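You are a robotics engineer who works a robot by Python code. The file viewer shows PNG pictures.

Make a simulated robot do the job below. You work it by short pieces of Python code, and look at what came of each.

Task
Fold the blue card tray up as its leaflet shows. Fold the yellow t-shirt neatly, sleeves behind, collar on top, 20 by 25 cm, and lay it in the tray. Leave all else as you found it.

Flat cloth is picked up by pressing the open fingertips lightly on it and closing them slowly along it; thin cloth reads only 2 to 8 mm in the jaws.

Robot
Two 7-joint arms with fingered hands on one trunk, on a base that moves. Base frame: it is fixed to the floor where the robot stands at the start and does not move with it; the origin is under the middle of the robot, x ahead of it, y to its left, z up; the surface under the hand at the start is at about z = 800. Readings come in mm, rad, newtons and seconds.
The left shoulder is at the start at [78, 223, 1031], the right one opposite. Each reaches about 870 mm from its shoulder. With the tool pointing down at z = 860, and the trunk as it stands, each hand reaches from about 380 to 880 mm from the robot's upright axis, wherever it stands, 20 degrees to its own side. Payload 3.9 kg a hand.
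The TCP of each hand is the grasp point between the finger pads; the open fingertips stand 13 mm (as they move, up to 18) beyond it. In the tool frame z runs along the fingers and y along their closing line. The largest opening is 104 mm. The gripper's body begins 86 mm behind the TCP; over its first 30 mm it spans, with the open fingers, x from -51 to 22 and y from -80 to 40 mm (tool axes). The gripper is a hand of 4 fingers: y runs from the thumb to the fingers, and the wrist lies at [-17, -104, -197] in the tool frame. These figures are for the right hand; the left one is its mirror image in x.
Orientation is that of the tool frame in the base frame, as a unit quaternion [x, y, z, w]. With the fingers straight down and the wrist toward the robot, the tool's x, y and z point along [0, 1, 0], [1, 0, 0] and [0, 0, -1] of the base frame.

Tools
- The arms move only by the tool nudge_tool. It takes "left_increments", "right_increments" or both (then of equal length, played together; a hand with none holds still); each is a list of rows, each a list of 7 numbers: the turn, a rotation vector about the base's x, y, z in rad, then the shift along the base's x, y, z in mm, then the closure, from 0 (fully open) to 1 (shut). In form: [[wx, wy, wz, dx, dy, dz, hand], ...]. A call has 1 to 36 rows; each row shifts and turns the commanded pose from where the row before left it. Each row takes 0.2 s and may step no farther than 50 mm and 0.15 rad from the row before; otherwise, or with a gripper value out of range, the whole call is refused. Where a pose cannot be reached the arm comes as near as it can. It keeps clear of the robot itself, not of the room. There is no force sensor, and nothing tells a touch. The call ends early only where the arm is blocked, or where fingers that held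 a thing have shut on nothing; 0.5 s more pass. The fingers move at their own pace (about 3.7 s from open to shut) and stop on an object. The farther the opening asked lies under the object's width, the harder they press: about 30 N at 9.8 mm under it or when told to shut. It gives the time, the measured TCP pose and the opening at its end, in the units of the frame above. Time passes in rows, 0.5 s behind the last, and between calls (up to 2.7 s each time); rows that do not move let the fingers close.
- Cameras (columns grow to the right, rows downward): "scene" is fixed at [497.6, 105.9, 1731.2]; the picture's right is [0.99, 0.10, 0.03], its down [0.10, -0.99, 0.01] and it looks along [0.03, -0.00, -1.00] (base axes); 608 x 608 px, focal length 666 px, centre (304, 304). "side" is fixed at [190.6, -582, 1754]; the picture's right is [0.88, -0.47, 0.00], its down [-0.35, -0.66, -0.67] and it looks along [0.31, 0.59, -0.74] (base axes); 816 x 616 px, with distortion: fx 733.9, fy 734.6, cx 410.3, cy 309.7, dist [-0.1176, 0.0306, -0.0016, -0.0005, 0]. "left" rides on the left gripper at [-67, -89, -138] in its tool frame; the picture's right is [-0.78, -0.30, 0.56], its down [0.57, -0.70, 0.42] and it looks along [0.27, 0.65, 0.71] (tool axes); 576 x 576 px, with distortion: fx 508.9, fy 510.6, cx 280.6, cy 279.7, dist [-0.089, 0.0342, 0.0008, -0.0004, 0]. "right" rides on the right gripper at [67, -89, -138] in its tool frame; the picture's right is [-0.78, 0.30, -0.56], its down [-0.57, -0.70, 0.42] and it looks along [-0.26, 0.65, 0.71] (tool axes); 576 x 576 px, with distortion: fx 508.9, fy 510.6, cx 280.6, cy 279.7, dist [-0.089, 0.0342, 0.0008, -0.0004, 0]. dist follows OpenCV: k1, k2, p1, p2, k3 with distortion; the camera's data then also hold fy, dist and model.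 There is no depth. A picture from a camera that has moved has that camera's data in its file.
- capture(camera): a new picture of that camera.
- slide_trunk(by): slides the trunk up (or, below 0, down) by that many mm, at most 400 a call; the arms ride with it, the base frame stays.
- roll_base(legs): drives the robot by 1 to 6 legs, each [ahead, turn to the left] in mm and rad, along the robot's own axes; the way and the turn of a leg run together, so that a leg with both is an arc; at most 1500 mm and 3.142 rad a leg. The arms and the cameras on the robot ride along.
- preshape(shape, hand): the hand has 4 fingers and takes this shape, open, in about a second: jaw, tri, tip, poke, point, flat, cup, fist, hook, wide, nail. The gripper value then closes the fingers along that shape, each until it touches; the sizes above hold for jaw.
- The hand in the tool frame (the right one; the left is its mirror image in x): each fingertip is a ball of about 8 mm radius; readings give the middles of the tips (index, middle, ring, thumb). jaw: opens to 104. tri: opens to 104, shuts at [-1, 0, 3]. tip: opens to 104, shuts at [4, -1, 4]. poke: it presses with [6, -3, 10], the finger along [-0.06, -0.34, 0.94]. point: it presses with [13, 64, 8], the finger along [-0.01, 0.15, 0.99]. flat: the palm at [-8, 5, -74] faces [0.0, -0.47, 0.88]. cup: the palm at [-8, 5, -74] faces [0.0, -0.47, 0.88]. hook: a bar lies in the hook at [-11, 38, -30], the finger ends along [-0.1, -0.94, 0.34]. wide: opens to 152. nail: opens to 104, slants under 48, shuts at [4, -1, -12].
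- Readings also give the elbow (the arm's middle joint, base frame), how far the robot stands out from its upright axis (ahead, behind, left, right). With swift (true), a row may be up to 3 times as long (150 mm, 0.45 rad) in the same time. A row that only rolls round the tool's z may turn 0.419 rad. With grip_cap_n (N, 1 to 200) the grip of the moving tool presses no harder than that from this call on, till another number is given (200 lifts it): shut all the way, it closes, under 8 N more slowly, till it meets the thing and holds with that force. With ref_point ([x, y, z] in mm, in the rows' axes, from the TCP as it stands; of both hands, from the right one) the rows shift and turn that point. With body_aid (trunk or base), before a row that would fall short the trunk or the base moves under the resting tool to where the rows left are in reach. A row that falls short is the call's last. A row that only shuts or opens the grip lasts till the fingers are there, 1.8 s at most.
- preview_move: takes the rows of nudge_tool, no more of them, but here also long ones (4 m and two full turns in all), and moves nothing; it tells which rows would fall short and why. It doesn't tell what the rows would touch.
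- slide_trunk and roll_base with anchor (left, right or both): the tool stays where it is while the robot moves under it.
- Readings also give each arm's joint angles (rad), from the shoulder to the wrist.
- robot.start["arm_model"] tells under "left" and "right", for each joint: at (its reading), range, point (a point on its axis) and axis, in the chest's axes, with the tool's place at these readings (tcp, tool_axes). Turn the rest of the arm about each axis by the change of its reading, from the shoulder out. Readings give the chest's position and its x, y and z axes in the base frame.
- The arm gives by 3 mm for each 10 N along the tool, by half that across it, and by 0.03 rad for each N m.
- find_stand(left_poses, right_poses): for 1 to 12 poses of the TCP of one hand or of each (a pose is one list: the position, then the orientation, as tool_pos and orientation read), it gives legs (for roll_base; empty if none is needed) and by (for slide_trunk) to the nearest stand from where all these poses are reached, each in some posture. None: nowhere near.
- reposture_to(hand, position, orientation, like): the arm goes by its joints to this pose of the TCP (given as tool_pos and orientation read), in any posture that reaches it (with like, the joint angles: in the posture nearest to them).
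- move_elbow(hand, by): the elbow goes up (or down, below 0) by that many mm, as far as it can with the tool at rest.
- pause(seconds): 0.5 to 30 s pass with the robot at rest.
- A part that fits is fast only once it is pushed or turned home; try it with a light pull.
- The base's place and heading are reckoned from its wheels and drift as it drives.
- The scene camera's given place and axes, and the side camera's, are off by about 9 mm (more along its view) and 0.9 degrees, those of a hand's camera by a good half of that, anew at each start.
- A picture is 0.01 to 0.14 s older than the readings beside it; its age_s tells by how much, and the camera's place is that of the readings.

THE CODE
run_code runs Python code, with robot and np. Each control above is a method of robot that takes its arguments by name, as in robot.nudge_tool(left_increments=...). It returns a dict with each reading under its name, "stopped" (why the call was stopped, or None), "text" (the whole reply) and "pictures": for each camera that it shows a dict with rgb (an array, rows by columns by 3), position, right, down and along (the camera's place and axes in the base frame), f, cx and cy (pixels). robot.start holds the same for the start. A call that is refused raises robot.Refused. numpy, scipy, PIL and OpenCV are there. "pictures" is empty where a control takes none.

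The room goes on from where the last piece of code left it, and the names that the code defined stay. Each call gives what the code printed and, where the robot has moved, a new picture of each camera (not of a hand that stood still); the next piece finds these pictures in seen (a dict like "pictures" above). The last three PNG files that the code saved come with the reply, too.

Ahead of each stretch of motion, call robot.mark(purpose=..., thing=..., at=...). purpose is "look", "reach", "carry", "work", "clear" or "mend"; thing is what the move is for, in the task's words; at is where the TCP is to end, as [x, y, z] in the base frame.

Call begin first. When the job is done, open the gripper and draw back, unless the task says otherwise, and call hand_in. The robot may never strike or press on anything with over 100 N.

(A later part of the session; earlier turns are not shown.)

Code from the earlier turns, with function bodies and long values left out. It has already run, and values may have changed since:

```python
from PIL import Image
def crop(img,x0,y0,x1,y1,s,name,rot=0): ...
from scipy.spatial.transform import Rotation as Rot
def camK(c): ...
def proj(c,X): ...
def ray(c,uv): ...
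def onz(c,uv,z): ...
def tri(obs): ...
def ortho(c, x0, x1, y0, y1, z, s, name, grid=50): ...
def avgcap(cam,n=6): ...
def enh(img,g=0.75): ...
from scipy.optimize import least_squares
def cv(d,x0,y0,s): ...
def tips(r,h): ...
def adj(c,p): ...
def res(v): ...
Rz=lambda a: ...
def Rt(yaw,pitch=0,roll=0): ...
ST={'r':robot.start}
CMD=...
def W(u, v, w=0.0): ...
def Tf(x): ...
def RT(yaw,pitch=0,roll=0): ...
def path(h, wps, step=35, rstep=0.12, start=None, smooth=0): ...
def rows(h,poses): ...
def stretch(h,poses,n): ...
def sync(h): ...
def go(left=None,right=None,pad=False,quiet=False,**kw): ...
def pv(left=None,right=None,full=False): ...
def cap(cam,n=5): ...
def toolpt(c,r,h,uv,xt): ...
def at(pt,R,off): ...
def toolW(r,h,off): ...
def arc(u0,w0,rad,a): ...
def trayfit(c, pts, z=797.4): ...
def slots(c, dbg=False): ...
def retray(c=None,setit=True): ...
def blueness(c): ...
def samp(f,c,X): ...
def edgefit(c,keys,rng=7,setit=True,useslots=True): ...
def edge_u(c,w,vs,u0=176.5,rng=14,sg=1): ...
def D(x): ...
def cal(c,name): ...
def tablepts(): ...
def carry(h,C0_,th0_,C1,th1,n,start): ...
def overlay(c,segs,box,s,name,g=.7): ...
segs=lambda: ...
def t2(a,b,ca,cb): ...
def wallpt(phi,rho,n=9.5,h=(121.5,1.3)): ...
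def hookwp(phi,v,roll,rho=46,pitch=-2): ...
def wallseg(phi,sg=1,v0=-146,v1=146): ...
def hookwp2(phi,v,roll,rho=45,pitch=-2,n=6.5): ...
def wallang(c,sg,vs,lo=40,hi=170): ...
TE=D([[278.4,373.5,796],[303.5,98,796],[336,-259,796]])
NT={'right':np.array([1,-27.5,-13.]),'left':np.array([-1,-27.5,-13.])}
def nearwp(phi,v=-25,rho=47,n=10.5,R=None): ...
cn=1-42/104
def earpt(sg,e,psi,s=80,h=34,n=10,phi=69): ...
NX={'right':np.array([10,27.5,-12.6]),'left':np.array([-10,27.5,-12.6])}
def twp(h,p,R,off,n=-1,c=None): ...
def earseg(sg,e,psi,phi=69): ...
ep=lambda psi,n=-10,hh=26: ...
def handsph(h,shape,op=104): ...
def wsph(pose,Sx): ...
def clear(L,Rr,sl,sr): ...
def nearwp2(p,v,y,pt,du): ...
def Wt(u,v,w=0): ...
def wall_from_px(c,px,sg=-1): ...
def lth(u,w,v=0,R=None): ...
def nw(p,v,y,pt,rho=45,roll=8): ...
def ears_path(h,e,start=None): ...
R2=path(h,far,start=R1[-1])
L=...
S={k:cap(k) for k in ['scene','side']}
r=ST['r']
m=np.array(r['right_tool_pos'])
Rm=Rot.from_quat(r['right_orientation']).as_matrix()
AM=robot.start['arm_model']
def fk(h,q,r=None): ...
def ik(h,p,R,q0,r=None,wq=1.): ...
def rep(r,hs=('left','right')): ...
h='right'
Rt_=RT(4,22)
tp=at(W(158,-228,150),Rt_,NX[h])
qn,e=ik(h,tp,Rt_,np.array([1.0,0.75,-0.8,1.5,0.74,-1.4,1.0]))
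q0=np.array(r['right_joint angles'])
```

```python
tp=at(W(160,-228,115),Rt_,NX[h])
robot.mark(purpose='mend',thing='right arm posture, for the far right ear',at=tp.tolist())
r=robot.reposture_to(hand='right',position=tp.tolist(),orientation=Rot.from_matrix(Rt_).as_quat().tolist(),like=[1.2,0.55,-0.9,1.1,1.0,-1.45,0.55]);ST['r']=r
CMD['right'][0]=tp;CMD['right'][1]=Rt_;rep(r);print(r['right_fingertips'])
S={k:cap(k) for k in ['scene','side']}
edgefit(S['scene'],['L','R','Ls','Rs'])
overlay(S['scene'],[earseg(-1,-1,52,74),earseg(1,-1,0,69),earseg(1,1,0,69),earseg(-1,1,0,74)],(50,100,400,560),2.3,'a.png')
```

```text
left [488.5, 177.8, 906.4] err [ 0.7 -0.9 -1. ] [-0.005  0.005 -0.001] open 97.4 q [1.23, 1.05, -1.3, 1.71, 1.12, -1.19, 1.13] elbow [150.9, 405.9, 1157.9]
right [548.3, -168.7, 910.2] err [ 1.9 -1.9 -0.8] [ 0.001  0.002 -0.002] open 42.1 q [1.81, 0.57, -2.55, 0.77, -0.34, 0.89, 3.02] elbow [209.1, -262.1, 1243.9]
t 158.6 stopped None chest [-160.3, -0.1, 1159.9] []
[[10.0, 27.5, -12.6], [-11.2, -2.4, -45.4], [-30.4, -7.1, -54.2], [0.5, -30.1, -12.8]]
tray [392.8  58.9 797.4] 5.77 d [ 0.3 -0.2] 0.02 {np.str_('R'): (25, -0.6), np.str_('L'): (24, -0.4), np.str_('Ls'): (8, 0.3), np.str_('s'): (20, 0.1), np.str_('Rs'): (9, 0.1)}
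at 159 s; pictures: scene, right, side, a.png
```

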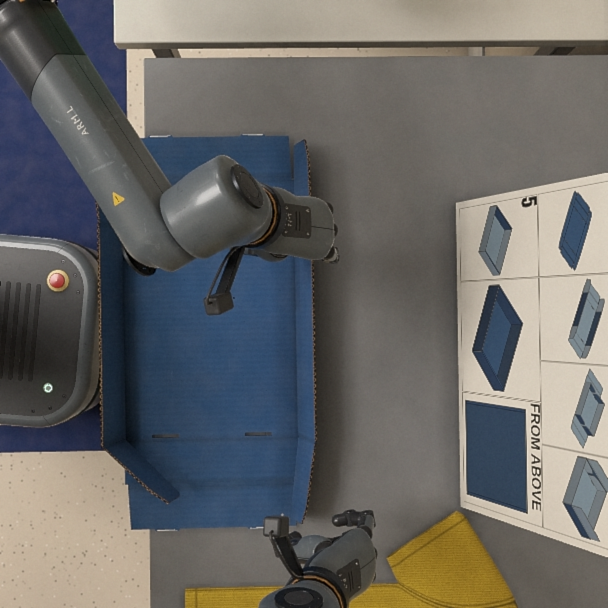

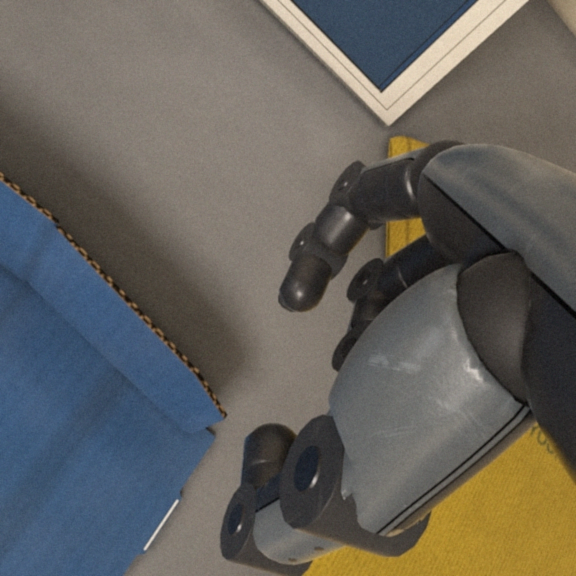

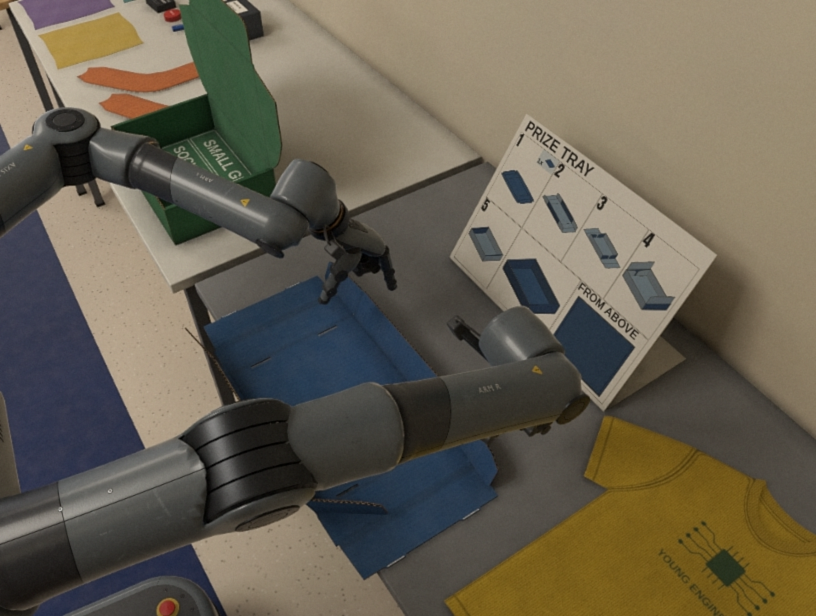

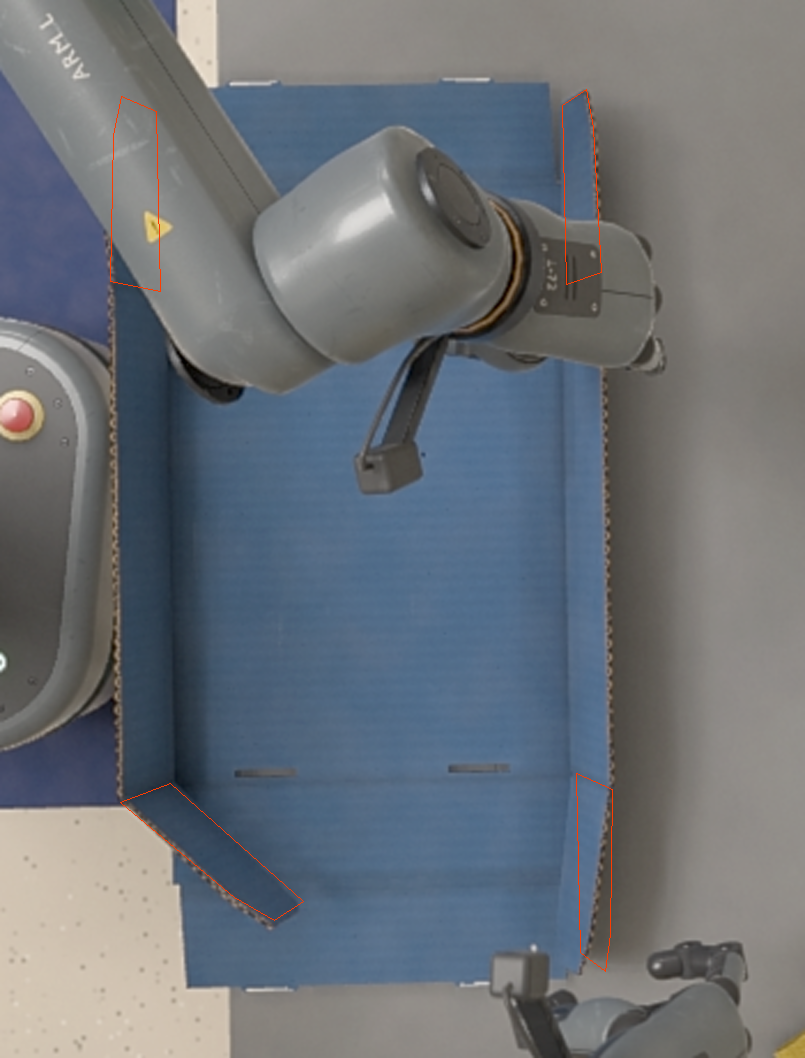

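```python
q0=np.array(r['right_joint angles']);p0=fk(h,q0)[0]
def dev(q1):
    Pp=np.array([fk(h,q0+(q1-q0)*t)[0] for t in np.linspace(0,1,11)]);d=Pp[-1]-Pp[0];L_=np.linalg.norm(d);d=d/L_
    s=np.clip((Pp-Pp[0])@d,0,L_);return np.linalg.norm(Pp-Pp[0]-s[:,None]*d,axis=1).max(),Pp
res_=[]
for yaw,pit in[(4,22),(30,10),(30,-10),(60,0),(10,0),(60,-20),(10,-20)]:
  for uvw in[(160,-228,115),(160,-170,150)]:
    for seed in([1.2,0.55,-0.9,1.1,1.0,-1.45,0.55],[1.6,0.7,-1.8,1.0,1.0,-1.0,1.2],[1.7,0.5,-2.3,1.0,1.2,-.8,1.6]):
        R_=RT(yaw,pit);tp=at(W(*uvw),R_,NX[h]);q,e=ik(h,tp,R_,np.array(seed))
        if e<1 and q[5]<-.3: d,Pp=dev(q);res_.append((round(d),yaw,pit,uvw,q.round(2).tolist(),round(Pp[:,2].min()),round(Pp[:,0].max())))
for x in sorted(res_)[:22]: print(x)
```

```text
(48, 10, -20, (160, -170, 150), [1.52, 1.04, -1.89, 1.68, 0.27, -0.49, 1.76], 880, 563)
(65, 10, -20, (160, -228, 115), [1.33, 1.1, -1.77, 1.6, 0.17, -0.39, 1.7], 857, 561)
(73, 10, -20, (160, -170, 150), [1.27, 1.04, -1.56, 1.7, 0.37, -0.6, 1.45], 868, 565)
(77, 30, -10, (160, -170, 150), [1.48, 1.02, -1.66, 1.58, 1.37, -0.41, 0.44], 908, 615)
(94, 10, -20, (160, -228, 115), [1.13, 1.09, -1.49, 1.63, 0.31, -0.47, 1.4], 851, 564)
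(98, 10, 0, (160, -170, 150), [1.89, 0.85, -2.16, 1.59, 1.38, -0.46, 1.07], 910, 619)
(100, 10, 0, (160, -170, 150), [1.56, 0.94, -1.69, 1.58, 1.2, -0.74, 0.94], 910, 629)
(106, 10, 0, (160, -228, 115), [1.84, 0.89, -2.24, 1.55, 1.37, -0.34, 1.01], 900, 615)
(108, 30, -10, (160, -228, 115), [1.33, 1.06, -1.53, 1.5, 1.51, -0.42, 0.16], 895, 629)
(112, 10, 0, (160, -228, 115), [1.5, 1.01, -1.73, 1.55, 1.21, -0.63, 0.85], 900, 628)
(149, 30, -10, (160, -170, 150), [0.88, 0.75, -0.73, 1.53, 1.02, -0.93, 0.14], 887, 616)
(149, 60, -20, (160, -170, 150), [1.05, 0.72, -0.74, 1.09, 1.87, -0.98, -0.91], 909, 697)
(155, 30, 10, (160, -170, 150), [1.46, 0.81, -1.4, 1.28, 1.6, -0.98, 0.15], 910, 687)
(158, 10, 0, (160, -170, 150), [0.98, 0.7, -0.82, 1.53, 0.81, -1.2, 0.61], 889, 623)
(161, 30, 10, (160, -170, 150), [1.62, 0.81, -1.66, 1.27, 1.8, -0.85, 0.12], 910, 689)
(173, 30, 10, (160, -228, 115), [1.38, 0.86, -1.39, 1.23, 1.63, -0.94, 0.01], 905, 692)
(175, 30, 10, (160, -170, 150), [1.13, 0.62, -0.81, 1.24, 1.15, -1.29, 0.07], 909, 680)
(176, 30, 10, (160, -228, 115), [1.53, 0.86, -1.64, 1.22, 1.82, -0.82, -0.02], 905, 694)
(180, 30, -10, (160, -228, 115), [0.81, 0.8, -0.69, 1.46, 1.12, -0.87, -0.03], 887, 630)
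(182, 60, 0, (160, -170, 150), [1.3, 0.69, -1.04, 0.99, 1.79, -1.12, -0.72], 910, 718)
(183, 60, -20, (160, -170, 150), [0.93, 0.53, -0.37, 1.09, 1.51, -1.17, -0.89], 910, 691)
(184, 10, 0, (160, -228, 115), [0.89, 0.77, -0.8, 1.5, 0.85, -1.1, 0.51], 884, 629)
at 159 s; pictures: none, as the robot has not moved
```

```python
R_=RT(35,0);tp=W(10,-95,105)
for seed in([0.84,0.51,-1.18,1.8,0.47,-1.14,0.9],[1.2,0.6,-1.4,1.6,0.8,-.9,.9]):
    q,e=ik(h,tp,R_,np.array(seed));d,Pp=dev(q);print(q.round(2),round(e,2),round(d),Pp[::2].round(0).tolist())
```

```text
[ 0.86  0.85 -0.95  1.98  0.89 -1.1   0.51] 0.01 142 [[548.0, -169.0, 910.0], [528.0, -38.0, 852.0], [523.0, 37.0, 856.0], [516.0, 47.0, 871.0], [480.0, 17.0, 883.0], [412.0, -35.0, 902.0]]
[ 1.18  1.01 -1.33  2.    0.99 -0.85  0.7 ] 0.0 112 [[548.0, -169.0, 910.0], [536.0, -69.0, 872.0], [535.0, -10.0, 878.0], [526.0, 3.0, 889.0], [487.0, -10.0, 894.0], [412.0, -35.0, 902.0]]
at 159 s; pictures: none, as the robot has not moved
```

```python
tp=W(10,-105,120);q,e=ik(h,tp,R_,np.array([1.2,0.6,-1.4,1.6,0.8,-.9,.9]));print(q.round(2),dev(q)[0])
robot.mark(purpose='mend',thing='right arm posture, to hold the blue card tray',at=tp.tolist())
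r=robot.reposture_to(hand='right',position=tp.tolist(),orientation=Rot.from_matrix(R_).as_quat().tolist(),like=q.tolist());ST['r']=r
CMD['right'][0]=tp;CMD['right'][1]=R_;rep(r)
S={k:cap(k) for k in ['scene','side']}
edgefit(S['scene'],['L','R','Ls','Rs'])
```

```text
[ 1.19  1.05 -1.3   2.02  1.04 -0.86  0.67] 116.67965231022802
left [488.5, 177.8, 906.6] err [ 0.7 -0.9 -0.8] [-0.005  0.005 -0.001] open 97.4 q [1.23, 1.05, -1.3, 1.71, 1.12, -1.19, 1.13] elbow [151.0, 405.9, 1157.1]
right [413.3, -44.2, 917.1] err [-0.   0.4 -0.3] [ 0.001  0.002 -0.001] open 42.1 q [1.17, 1.04, -1.27, 2.02, 1.04, -0.88, 0.66] elbow [143.3, -413.1, 1144.0]
t 162.6 stopped None chest [-160.7, -0.3, 1158.3] []
tray [392.2  58.6 797.4] 5.66 d [-0.7 -0.2] -0.1 {np.str_('Ls'): (7, 0.2), np.str_('R'): (23, -0.6), np.str_('L'): (24, -0.6)}
at 163 s; pictures: scene, right, side
```

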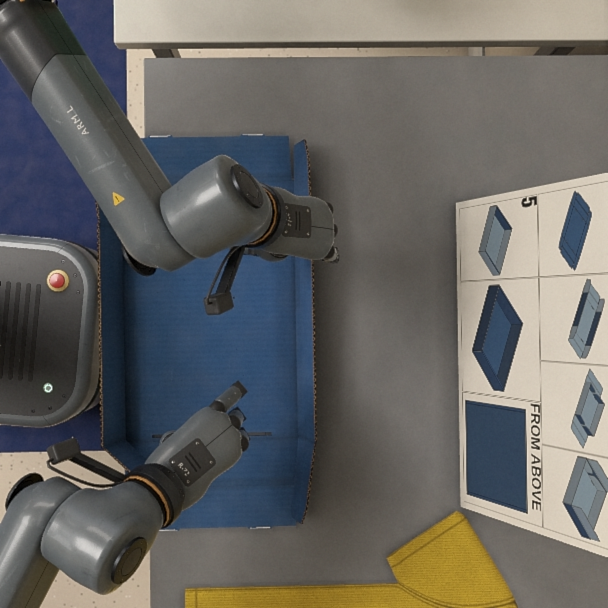

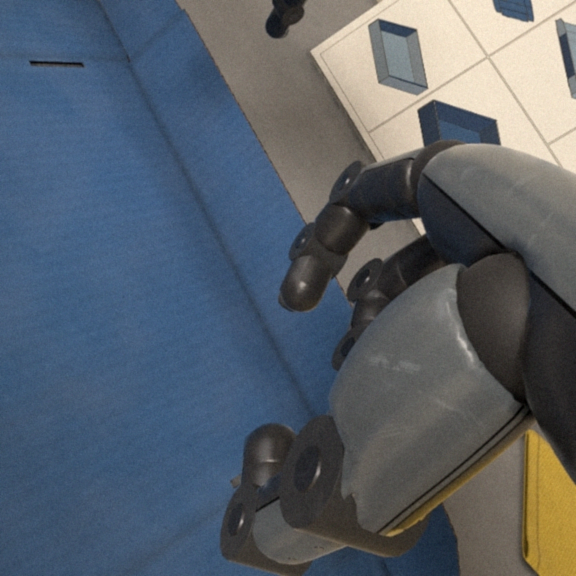

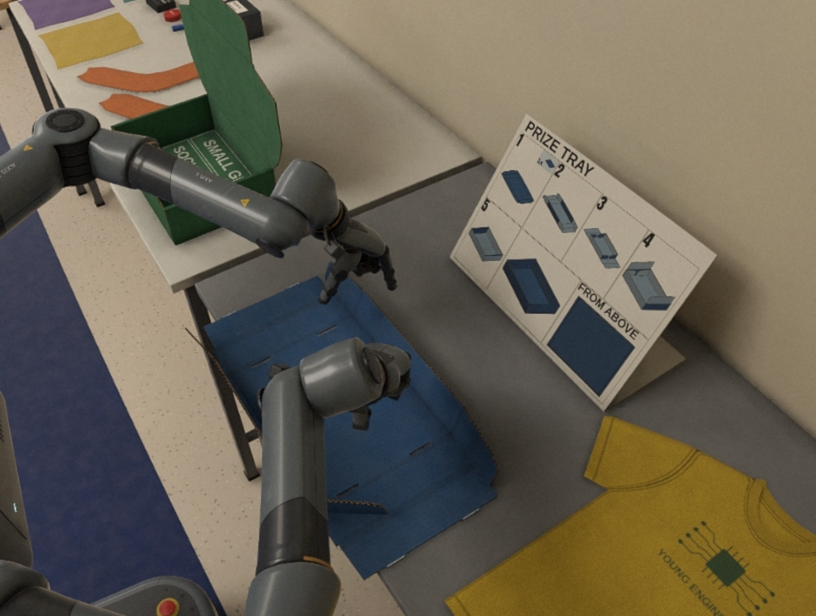

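```python
OI={'right':np.array([11.9,58.8,3.0]),'left':np.array([-11.9,58.8,3.0])}
def ear_stroke(h,sg,e,R,phi,c=0.,off=OI):
    f=lambda psi,n=10: earpt(sg,e,psi,80,30,n,phi)
    o=[twp(h,f(-6,16)+[0,0,55],R,off,-4,c),twp(h,f(-6,16),R,off,-2,c)]
    o+=[twp(h,f(p,11.5 if p<40 else 9.5),R,off,-1,c) for p in(4,21,39,57,75,91,103,109)]
    o+=[twp(h,f(80,12),R,off,-2,c),twp(h,f(52,18),R,off,-2,c),twp(h,f(48,22)+[0,0,55],R,off,-2,c)]
    return o
def qpred(h,poses,r=None):
    q=np.array((r or ST['r'])[h+'_joint angles']);o=[]
    for p in poses: q,e=ik(h,p[0],p[1],q);o.append(np.r_[q,e])
    o=np.array(o);print(h,'qmin',o.min(0).round(2).tolist(),'\n     qmax',o.max(0).round(2).tolist());return o
CMD['left'][2]=0
L1=path('left',ear_stroke('left',1,1,RT(-8,19),71));L2=path('left',ear_stroke('left',-1,1,RT(-22,16),76),start=L1[-1],step=45)
Rr=path('right',[(W(10,-45,25),RT(38,0),cn,-3),(W(10,-40,3),None,cn,-1),(W(10,-40,-6),None,cn,-2)])
qpred('left',L1+L2);print(clear(L1+L2,Rr,'nail','nail'));t=pv(L1+L2,Rr+[Rr[-1]]*(len(L1+L2)-len(Rr)))['text']
if t.startswith('every'):
    robot.mark(purpose='work',thing='blue card tray: far left ear',at=L1[-1][0].tolist())
    r=go(L1,Rr,pad=True)
    S={k:cap(k) for k in ['scene']}
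    edgefit(S['scene'],['L','R','Ls','Rs'])
    overlay(S['scene'],[earseg(1,1,52,69),earseg(-1,1,0,74)],(50,100,400,560),2.3,'a.png')
```

```text
left qmin [-0.77, 1.12, -1.3, 1.57, 0.08, -1.16, 0.07, 0.0] 
     qmax [1.21, 2.57, 0.36, 2.51, 2.29, -0.08, 1.94, 37.1]
[143, 172, 200, 229, 224, 213, 216, 213, 201, 183, 162, 141, 125, 117, 137, 158, 176, 195, 204, 217, 215, 219, 230, 234, 238, 241, 247, 246, 242, 228, 204, 180, 159, 144, 137, 157, 176, 197, 219, 226, 228]
left hand would fall short: row 22, 23 (row 22: joint 4, 6 at its end (1 is at the shoulder); short by 47.0 mm and 0.052 rad; another posture of the arm reaches the last pose; with body_aid the robot looks for a place from which the rows are in reach)
left fingertips at the last pose, as now bent (base frame): [[287.0, 265.0, 893.0], [249.0, 300.0, 957.0], [253.0, 319.0, 966.0], [181.0, 309.0, 928.0]]
right fingertips at the last pose, as now bent (base frame): [[419.0, 46.0, 803.0], [411.0, 10.0, 836.0], [422.0, -7.0, 845.0], [384.0, 0.0, 804.0]]
at 165 s; pictures: scene, side
```

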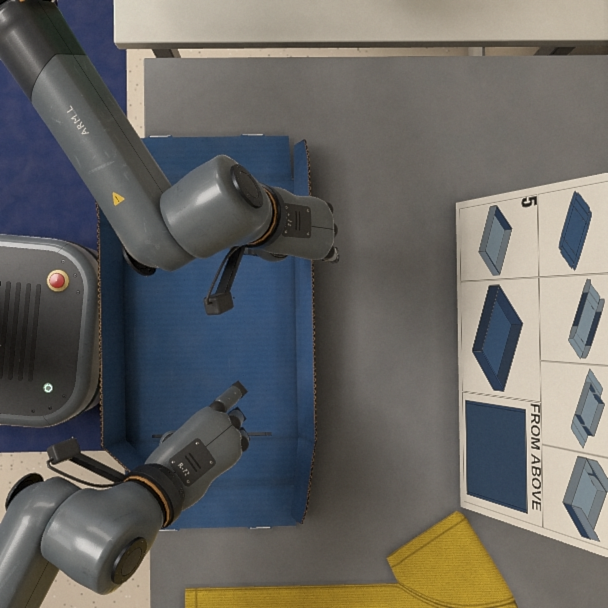

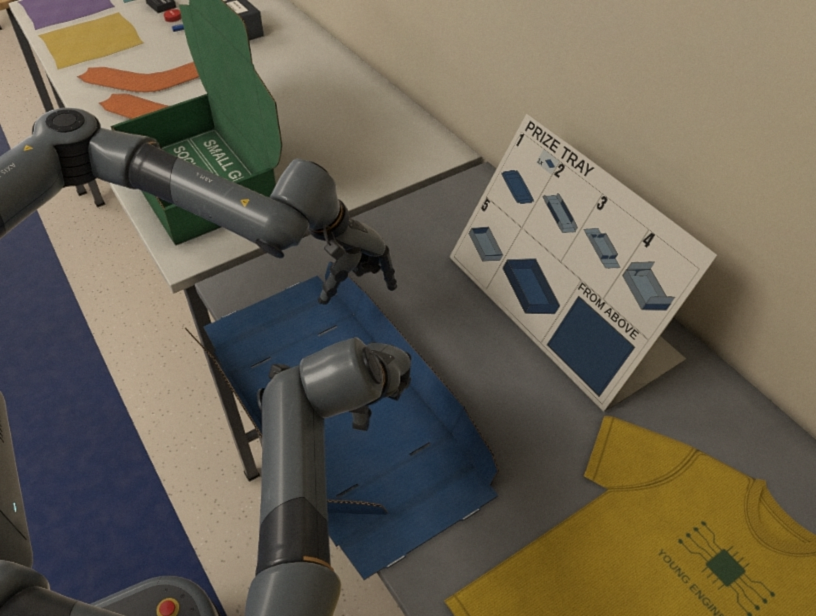

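```python
OT={'right':np.array([0,-59.7,1.3]),'left':np.array([0,-59.7,1.3])}
for yaw,pit in[(-20,-17),(-35,-16),(-48,-15)]:
    L2=path('left',ear_stroke('left',-1,1,RT(yaw,pit),76,off=OT),start=L1[-1],step=45)
    o=qpred('left',L1+L2);print(min(clear(L1+L2,Rr,'nail','nail')),o[-1].round(2));pv(L1+L2,Rr+[Rr[-1]]*(len(L1+L2)-len(Rr)))
```

```text
left qmin [0.6, 1.12, -1.56, 1.57, -0.68, -1.16, 0.63, 0.0] 
     qmax [1.21, 2.01, -1.22, 2.49, 1.39, -0.45, 2.16, 0.02]
86 [ 0.88  1.85 -1.51  2.37 -0.12 -0.45  1.77  0.  ]
every row is in reach
left fingertips at the last pose, as now bent (base frame): [[394.0, 226.0, 926.0], [329.0, 266.0, 955.0], [327.0, 286.0, 962.0], [286.0, 266.0, 894.0]]
right fingertips at the last pose, as now bent (base frame): [[419.0, 46.0, 803.0], [411.0, 10.0, 836.0], [422.0, -7.0, 845.0], [384.0, 0.0, 804.0]]
left qmin [0.76, 1.12, -2.36, 1.57, -1.26, -1.16, 0.63, 0.0] 
     qmax [1.75, 2.0, -1.22, 2.46, 1.39, -0.06, 2.71, 0.24]
68 [ 1.75  1.83 -2.36  2.16 -0.77 -0.06  2.3   0.06]
every row is in reach
left fingertips at the last pose, as now bent (base frame): [[381.0, 199.0, 924.0], [328.0, 255.0, 954.0], [332.0, 274.0, 961.0], [286.0, 266.0, 894.0]]
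right fingertips at the last pose, as now bent (base frame): [[419.0, 46.0, 803.0], [411.0, 10.0, 836.0], [422.0, -7.0, 845.0], [384.0, 0.0, 804.0]]
left qmin [0.8, 1.12, -2.57, 1.57, 0.25, -1.16, -1.37, 0.0] 
     qmax [2.18, 2.04, -1.22, 2.47, 2.86, 0.24, 1.05, 15.69]
55 [ 2.18  1.68 -2.57  2.24  2.63 -0.07 -0.98 13.58]
every row is in reach
left fingertips at the last pose, as now bent (base frame): [[363.0, 179.0, 922.0], [325.0, 245.0, 954.0], [334.0, 263.0, 960.0], [286.0, 266.0, 894.0]]
right fingertips at the last pose, as now bent (base frame): [[419.0, 46.0, 803.0], [411.0, 10.0, 836.0], [422.0, -7.0, 845.0], [384.0, 0.0, 804.0]]
at 169 s; pictures: scene, side
```

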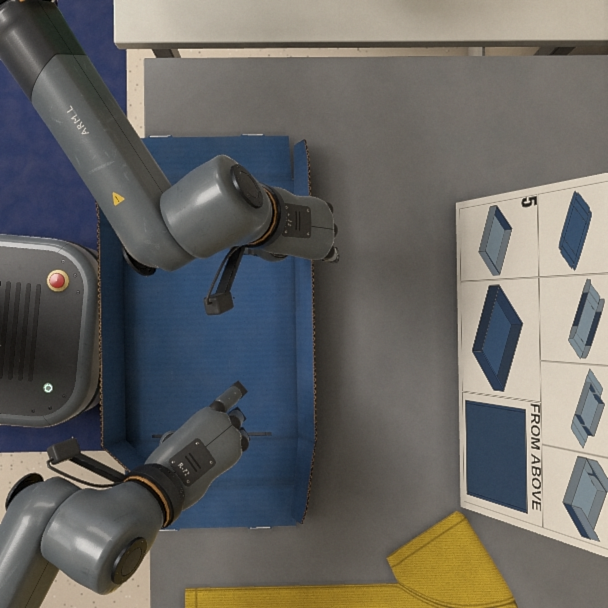

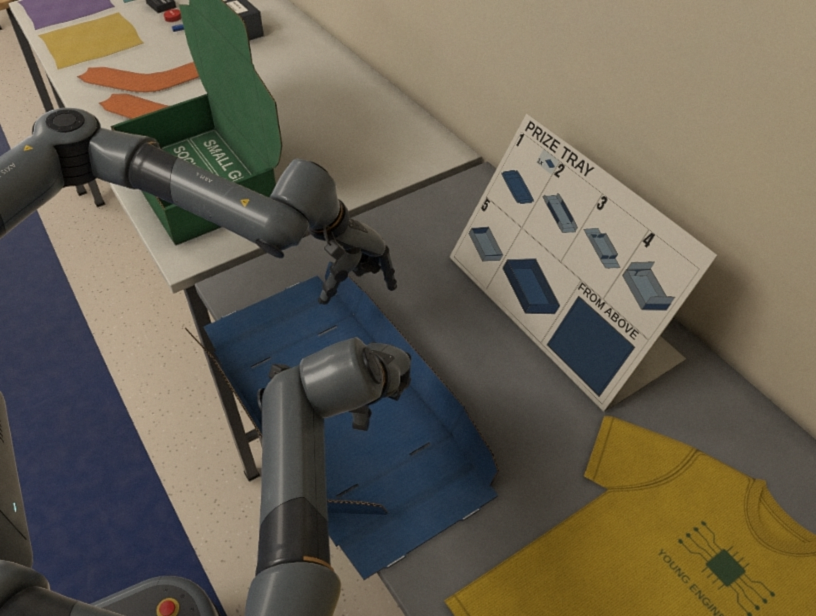

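```python
L2=path('left',ear_stroke('left',-1,1,RT(-14,-19),76,off=OT),start=L1[-1],step=45)
robot.mark(purpose='work',thing='blue card tray: far left ear',at=L1[-1][0].tolist())
r=go(L1,Rr,pad=True)
ok=np.linalg.norm(np.array(r['left_tool_pos'])-CMD['left'][0])<3
if ok and pv(left=L2)['text'].startswith('every'):
    robot.mark(purpose='work',thing='blue card tray: near left ear',at=L2[-1][0].tolist())
    r=go(L2)
S={k:cap(k) for k in ['scene']}
edgefit(S['scene'],['L','R','Ls','Rs'])
overlay(S['scene'],[earseg(1,1,52,69),earseg(-1,1,52,74)],(50,100,400,560),2.3,'a.png')
```

```text
left [405.9, 296.2, 917.6] err [ 0.7 -1.1 -1. ] [0.    0.002 0.001] open 92.3 q [1.1, 1.44, -1.21, 1.94, 1.37, -1.14, 0.77] elbow [64.0, 474.9, 1190.9]
right [405.9, 21.4, 796.1] err [-0.2  1.6  4.7] [ 0.005 -0.004 -0.003] open 42.1 q [1.02, 0.74, -1.4, 1.77, 0.73, -0.77, 0.74] elbow [162.0, -356.0, 1066.2]
t 173.7 stopped None chest [-161.7, -0.4, 1160.4] []
every row is in reach
left fingertips at the last pose, as now bent (base frame): [[396.0, 237.0, 930.0], [326.0, 271.0, 956.0], [323.0, 291.0, 963.0], [286.0, 266.0, 893.0]]
left [341.5, 257.8, 913.6] err [ 0.3 -0.1 -0.7] [-0.004  0.001 -0.003] open 99.0 q [0.7, 1.84, -1.34, 2.39, -0.16, -0.56, 1.85] elbow [-45.9, 503.1, 1225.0]
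t 178.5 stopped None chest [-161.9, -0.5, 1159.4] []
tray [392.7  58.5 797.4] 5.73 d [ 0.6 -0.1] 0.07 {np.str_('R'): (29, -0.4), np.str_('L'): (19, -0.6), np.str_('Ls'): (9, 0.8), np.str_('s'): (20, 0.1), np.str_('Rs'): (9, 0.1)}
at 179 s; pictures: scene, right, left, side, a.png
```

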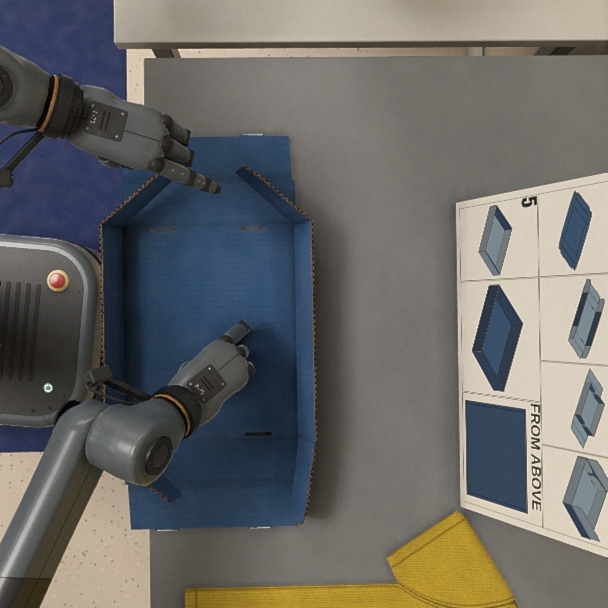

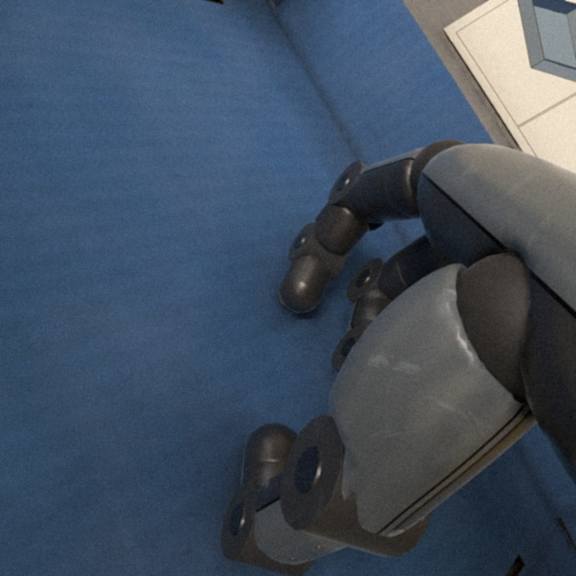

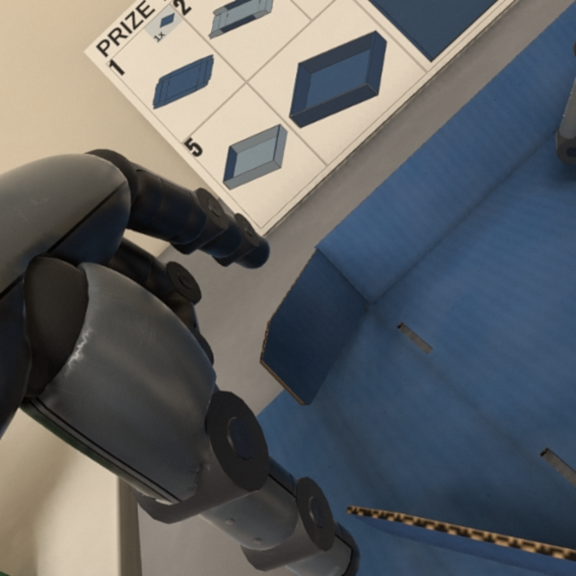

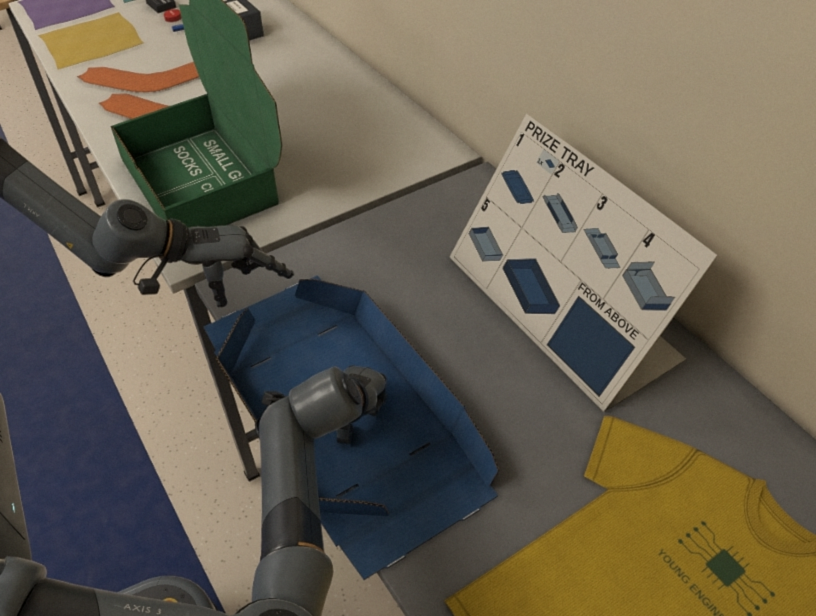

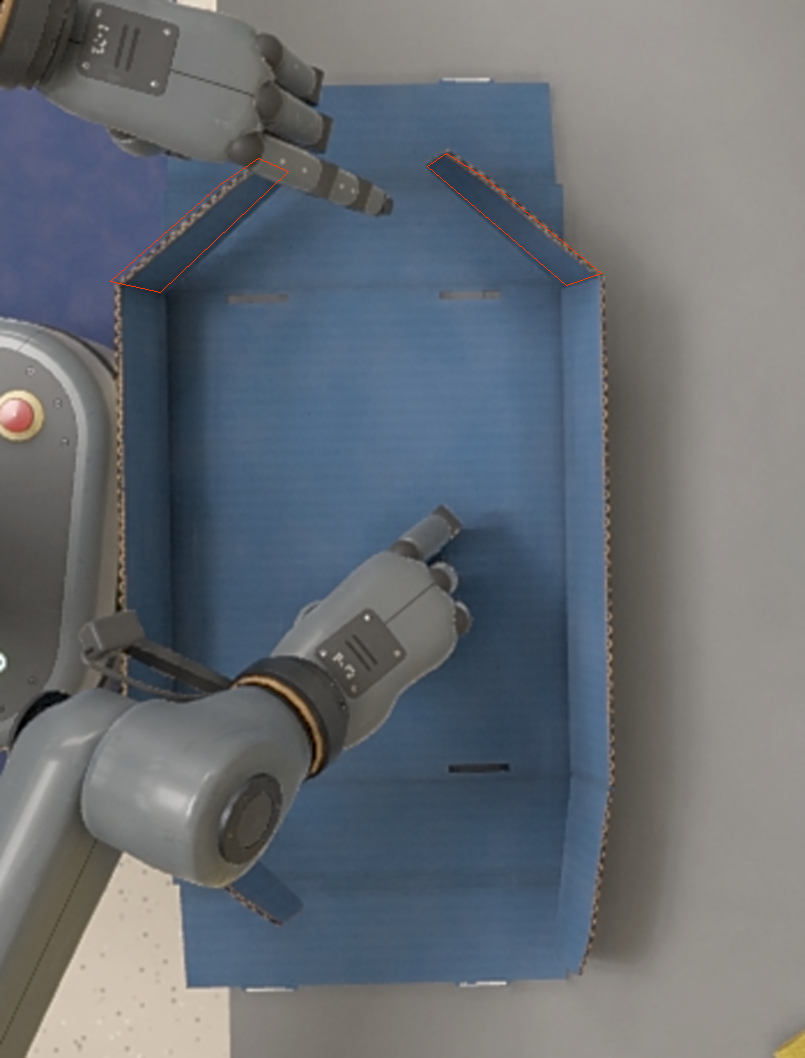

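```python
h='right'
ef=lambda psi,n=10: earpt(1,-1,psi,80,31,n,71)
Re=RT(4,25)
far=[twp(h,(35,-30,60),RT(32,4),NX,-2),twp(h,(100,-130,115),RT(18,15),NX,-3),twp(h,ef(2,20)+[0,0,55],Re,NX,-3),twp(h,ef(2,20),Re,NX,-2)]
for psi in(10,26,42,58,75,91,103,109): far.append(twp(h,ef(psi),RT(4-psi*.13,26),NX))
far+=[twp(h,ef(80,12),RT(-8,26),NX,-2),twp(h,ef(52,18),RT(-3,26),NX,-2),twp(h,ef(48,24)+[0,0,50],RT(0,20),NX,-2)]
R1=path(h,far)
Rl=RT(-20,-1)
L=path('left',[(W(-25,110,105),RT(-17,-10),0,-3),(W(-15,60,45),Rl,0,-2),(W(-15,50,14),Rl,0,-1),(W(-15,50,4),Rl,0,-2)],smooth=0)
def flappt(e,al,rho,n=10,u=0):
    a=np.radians(al);return np.array([u,e*(149.5+rho*np.cos(a)+n*np.sin(a)),1.3+rho*np.sin(a)-n*np.cos(a)])
def flap_raise(h,e):
    m=-e;Rf=RT(m*12,-30)
    o=[twp(h,(-60,e*262,105),RT(m*8,-10),NT,-4),twp(h,(-138,e*256,50),Rf,NT,-3),twp(h,(-138,e*254,-13),Rf,NT,-3),twp(h,(-104,e*252,-13),Rf,NT,-2)]
    for al in(3,11,22,35,48,61,73,84,92): o.append(twp(h,flappt(e,al,102,10,np.interp(al,[15,70],[-103,-75])),RT(m*(12+al*.16),-30+al*.06),NT))
    o+=[twp(h,flappt(e,70,102,11,-75),RT(m*24,-26),NT,-2),twp(h,flappt(e,48,102,14,-85),RT(m*20,-26),NT,-2),twp(h,flappt(e,38,104,22,-110),RT(m*18,-26),NT,-1),twp(h,flappt(e,38,104,22,-140)+[0,0,40],RT(m*18,-20),NT,-2)]
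    return o
R2=path(h,flap_raise(h,-1),start=R1[-1])
qpred('right',R1+R2);qpred('left',L);print(clear(L,R1+R2,'nail','nail'));t=pv(L+[L[-1]]*(len(R1+R2)-len(L)),R1+R2)['text']
```

```text
right qmin [-0.05, 0.6, -1.37, 0.97, -0.99, -1.35, 0.46, 0.0] 
     qmax [1.3, 1.66, -0.81, 2.39, 1.39, -0.42, 2.01, 0.01]
left qmin [0.79, 1.12, -1.5, 2.09, 0.05, -0.94, 1.36, 0.0] 
     qmax [1.02, 1.73, -1.37, 2.41, 0.49, -0.68, 1.67, 0.01]
[162, 129, 129, 140, 156, 187, 221, 247, 233, 220, 217, 209, 198, 185, 168, 151, 138, 133, 148, 164, 179, 195, 210, 220, 205, 196, 192, 194, 202, 205, 216, 227, 230, 234, 239, 235, 227, 225, 224, 219, 210, 199, 186, 171, 153, 140, 157, 175, 189, 201, 217, 212, 207]
every row is in reach
left fingertips at the last pose, as now bent (base frame): [[427.0, 80.0, 799.0], [373.0, 118.0, 847.0], [374.0, 137.0, 855.0], [315.0, 121.0, 799.0]]
right fingertips at the last pose, as now bent (base frame): [[322.0, -170.0, 903.0], [294.0, -205.0, 924.0], [295.0, -225.0, 931.0], [276.0, -200.0, 885.0]]
at 179 s; pictures: scene, side
```

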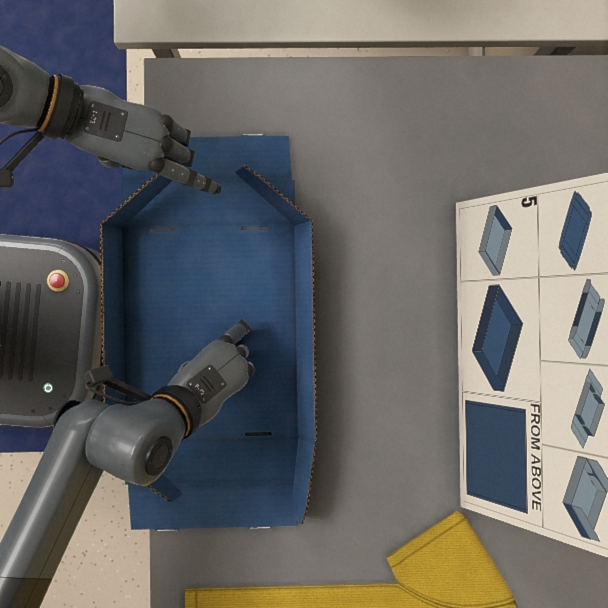

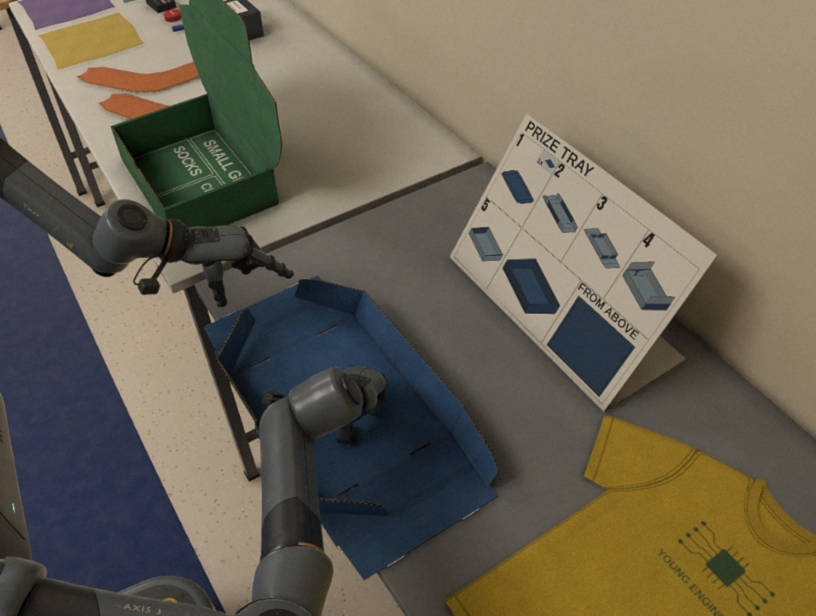

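```python
robot.mark(purpose='work',thing='blue card tray: far right ear',at=R1[-1][0].tolist())
r=go(L,R1,pad=True)
S={k:cap(k) for k in ['scene']};edgefit(S['scene'],['L','R','Ls','Rs']);print(Tf(TE).round(1))
overlay(S['scene'],[earseg(1,-1,52,69),earseg(-1,-1,52,74)],(50,380,400,560),3,'a.png')
if np.linalg.norm(np.array(r['right_tool_pos'])-CMD['right'][0])<3:
    fr=flap_raise(h,-1);R2=path(h,fr[:3],smooth=1)
    robot.mark(purpose='reach',thing='blue card tray: right end wall',at=R2[-1][0].tolist())
    r=go(right=R2);print(Tf(tips(r,'right')).round(1))
```

```text
left [375.0, 103.9, 807.9] err [ 2.2 -2.9  6.5] [-0.002 -0.001 -0.006] open 89.5 q [0.98, 1.12, -1.51, 2.09, 0.41, -0.92, 1.4] elbow [111.1, 437.0, 1110.0]
right [475.6, -162.0, 889.2] err [-0.   0.7 -0.5] [-0.001 -0.    -0.001] open 42.5 q [1.23, 0.95, -1.27, 1.6, 1.26, -1.23, 0.84] elbow [164.1, -387.9, 1145.9]
t 184.5 stopped None chest [-162.4, -0.5, 1159.6] []
tray [392.5  58.7 797.4] 5.62 d [-0.2  0.2] -0.11 {np.str_('R'): (7, -0.4), np.str_('L'): (28, -0.3), np.str_('Ls'): (9, 1.0), np.str_('s'): (40, 0.1), np.str_('Rs'): (12, -0.2)}
[[ -82.3  322.    -1.4]
 [ -85.2   45.4   -1.4]
 [ -88.9 -313.1   -1.4]]
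right [309.3, -199.6, 786.2] err [ 0.1 -0.2 -0.7] [0.001 0.001 0.001] open 42.7 q [0.08, 1.34, -0.99, 2.04, -1.01, -0.53, 2.12] elbow [-61.1, -498.9, 1070.0]
t 187.8 stopped None chest [-162.4, -0.7, 1159.4] []
[[ -93.  -235.5   13.5]
 [-129.8 -264.8   26. ]
 [-134.2 -285.6   32.2]
 [-139.3 -255.6  -15.3]]
at 188 s; pictures: scene, right, left, side, a.png
```

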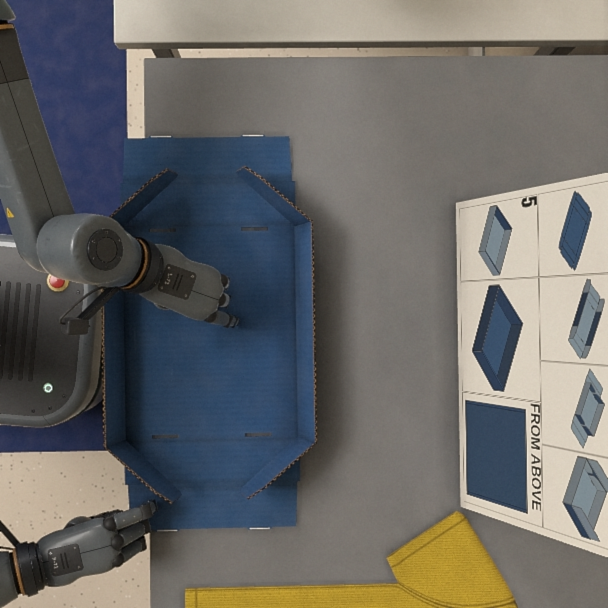

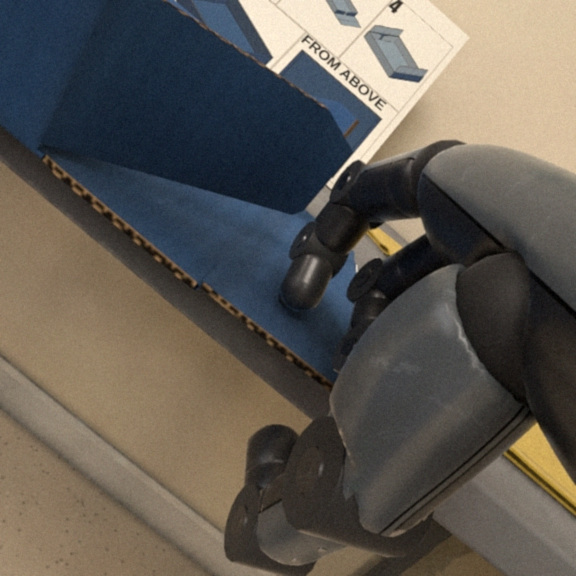

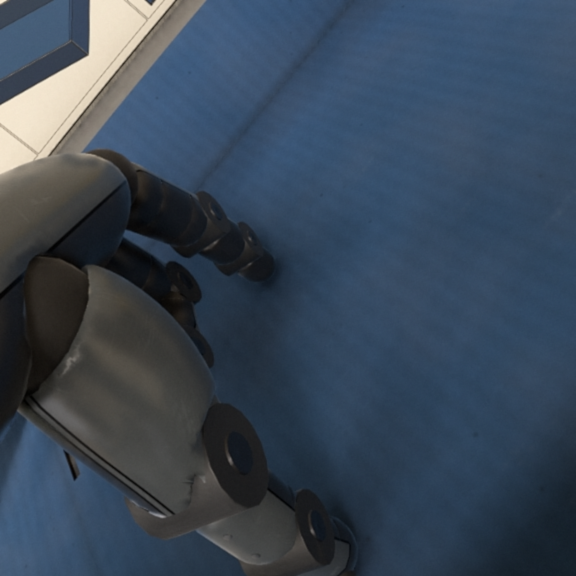

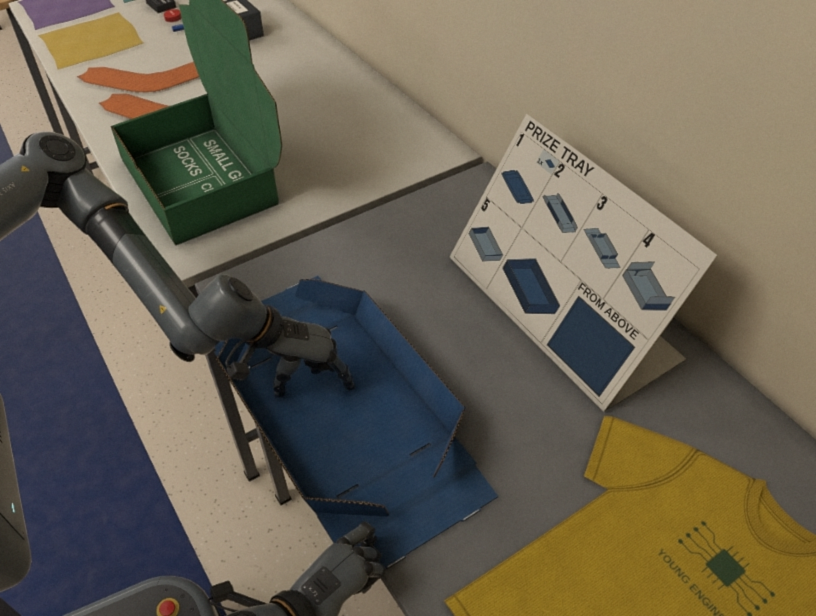

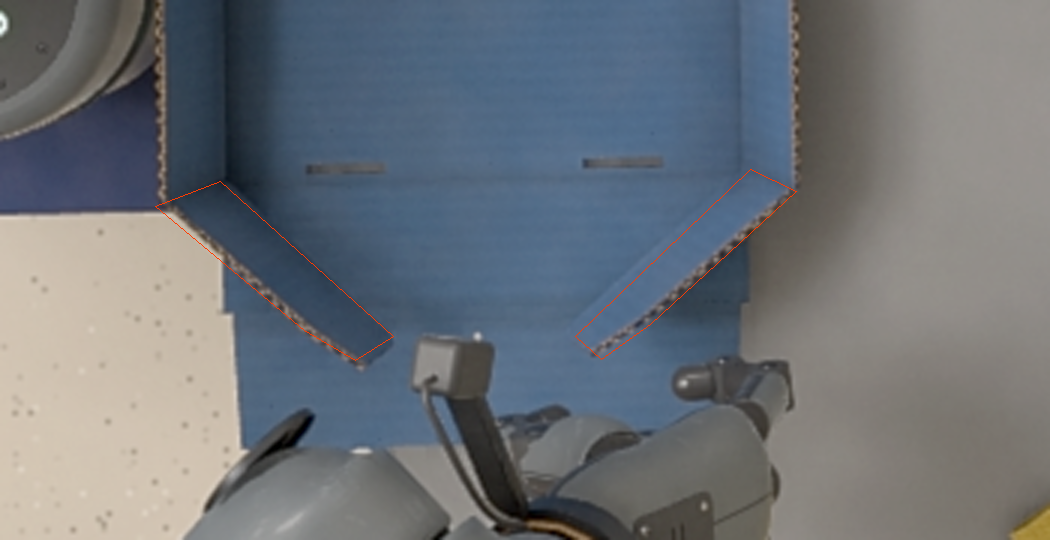

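```python
import inspect
for k in ['scene','side','right','left']: S[k]=cap(k)
Image.fromarray(S['right']['rgb']).save('a.png')
Image.fromarray(S['side']['rgb']).save('b.png')
Image.fromarray(S['scene']['rgb']).save('c.png')
P=path('right',fr[3:13]); print(len(P)); o=qpred('right',P); pv(right=P)
P2=path('right',fr[13:],start=P[-1]); print(len(P2))
print(clear([CMD['left']],P+P2,'nail','nail'))
```

```text
11
right qmin [0.13, 1.27, -1.34, 1.97, -0.96, -0.54, 1.52, 0.0] 
     qmax [0.78, 1.44, -1.0, 2.25, -0.15, -0.45, 2.08, 0.0]
every row is in reach
right fingertips at the last pose, as now bent (base frame): [[371.0, -69.0, 923.0], [347.0, -109.0, 940.0], [351.0, -129.0, 947.0], [332.0, -106.0, 900.0]]
7
[235, 227, 225, 223, 219, 210, 199, 186, 170, 153, 140, 157, 175, 189, 201, 217, 211, 207]
at 191 s; pictures: scene, side, a.png, b.png, c.png
```

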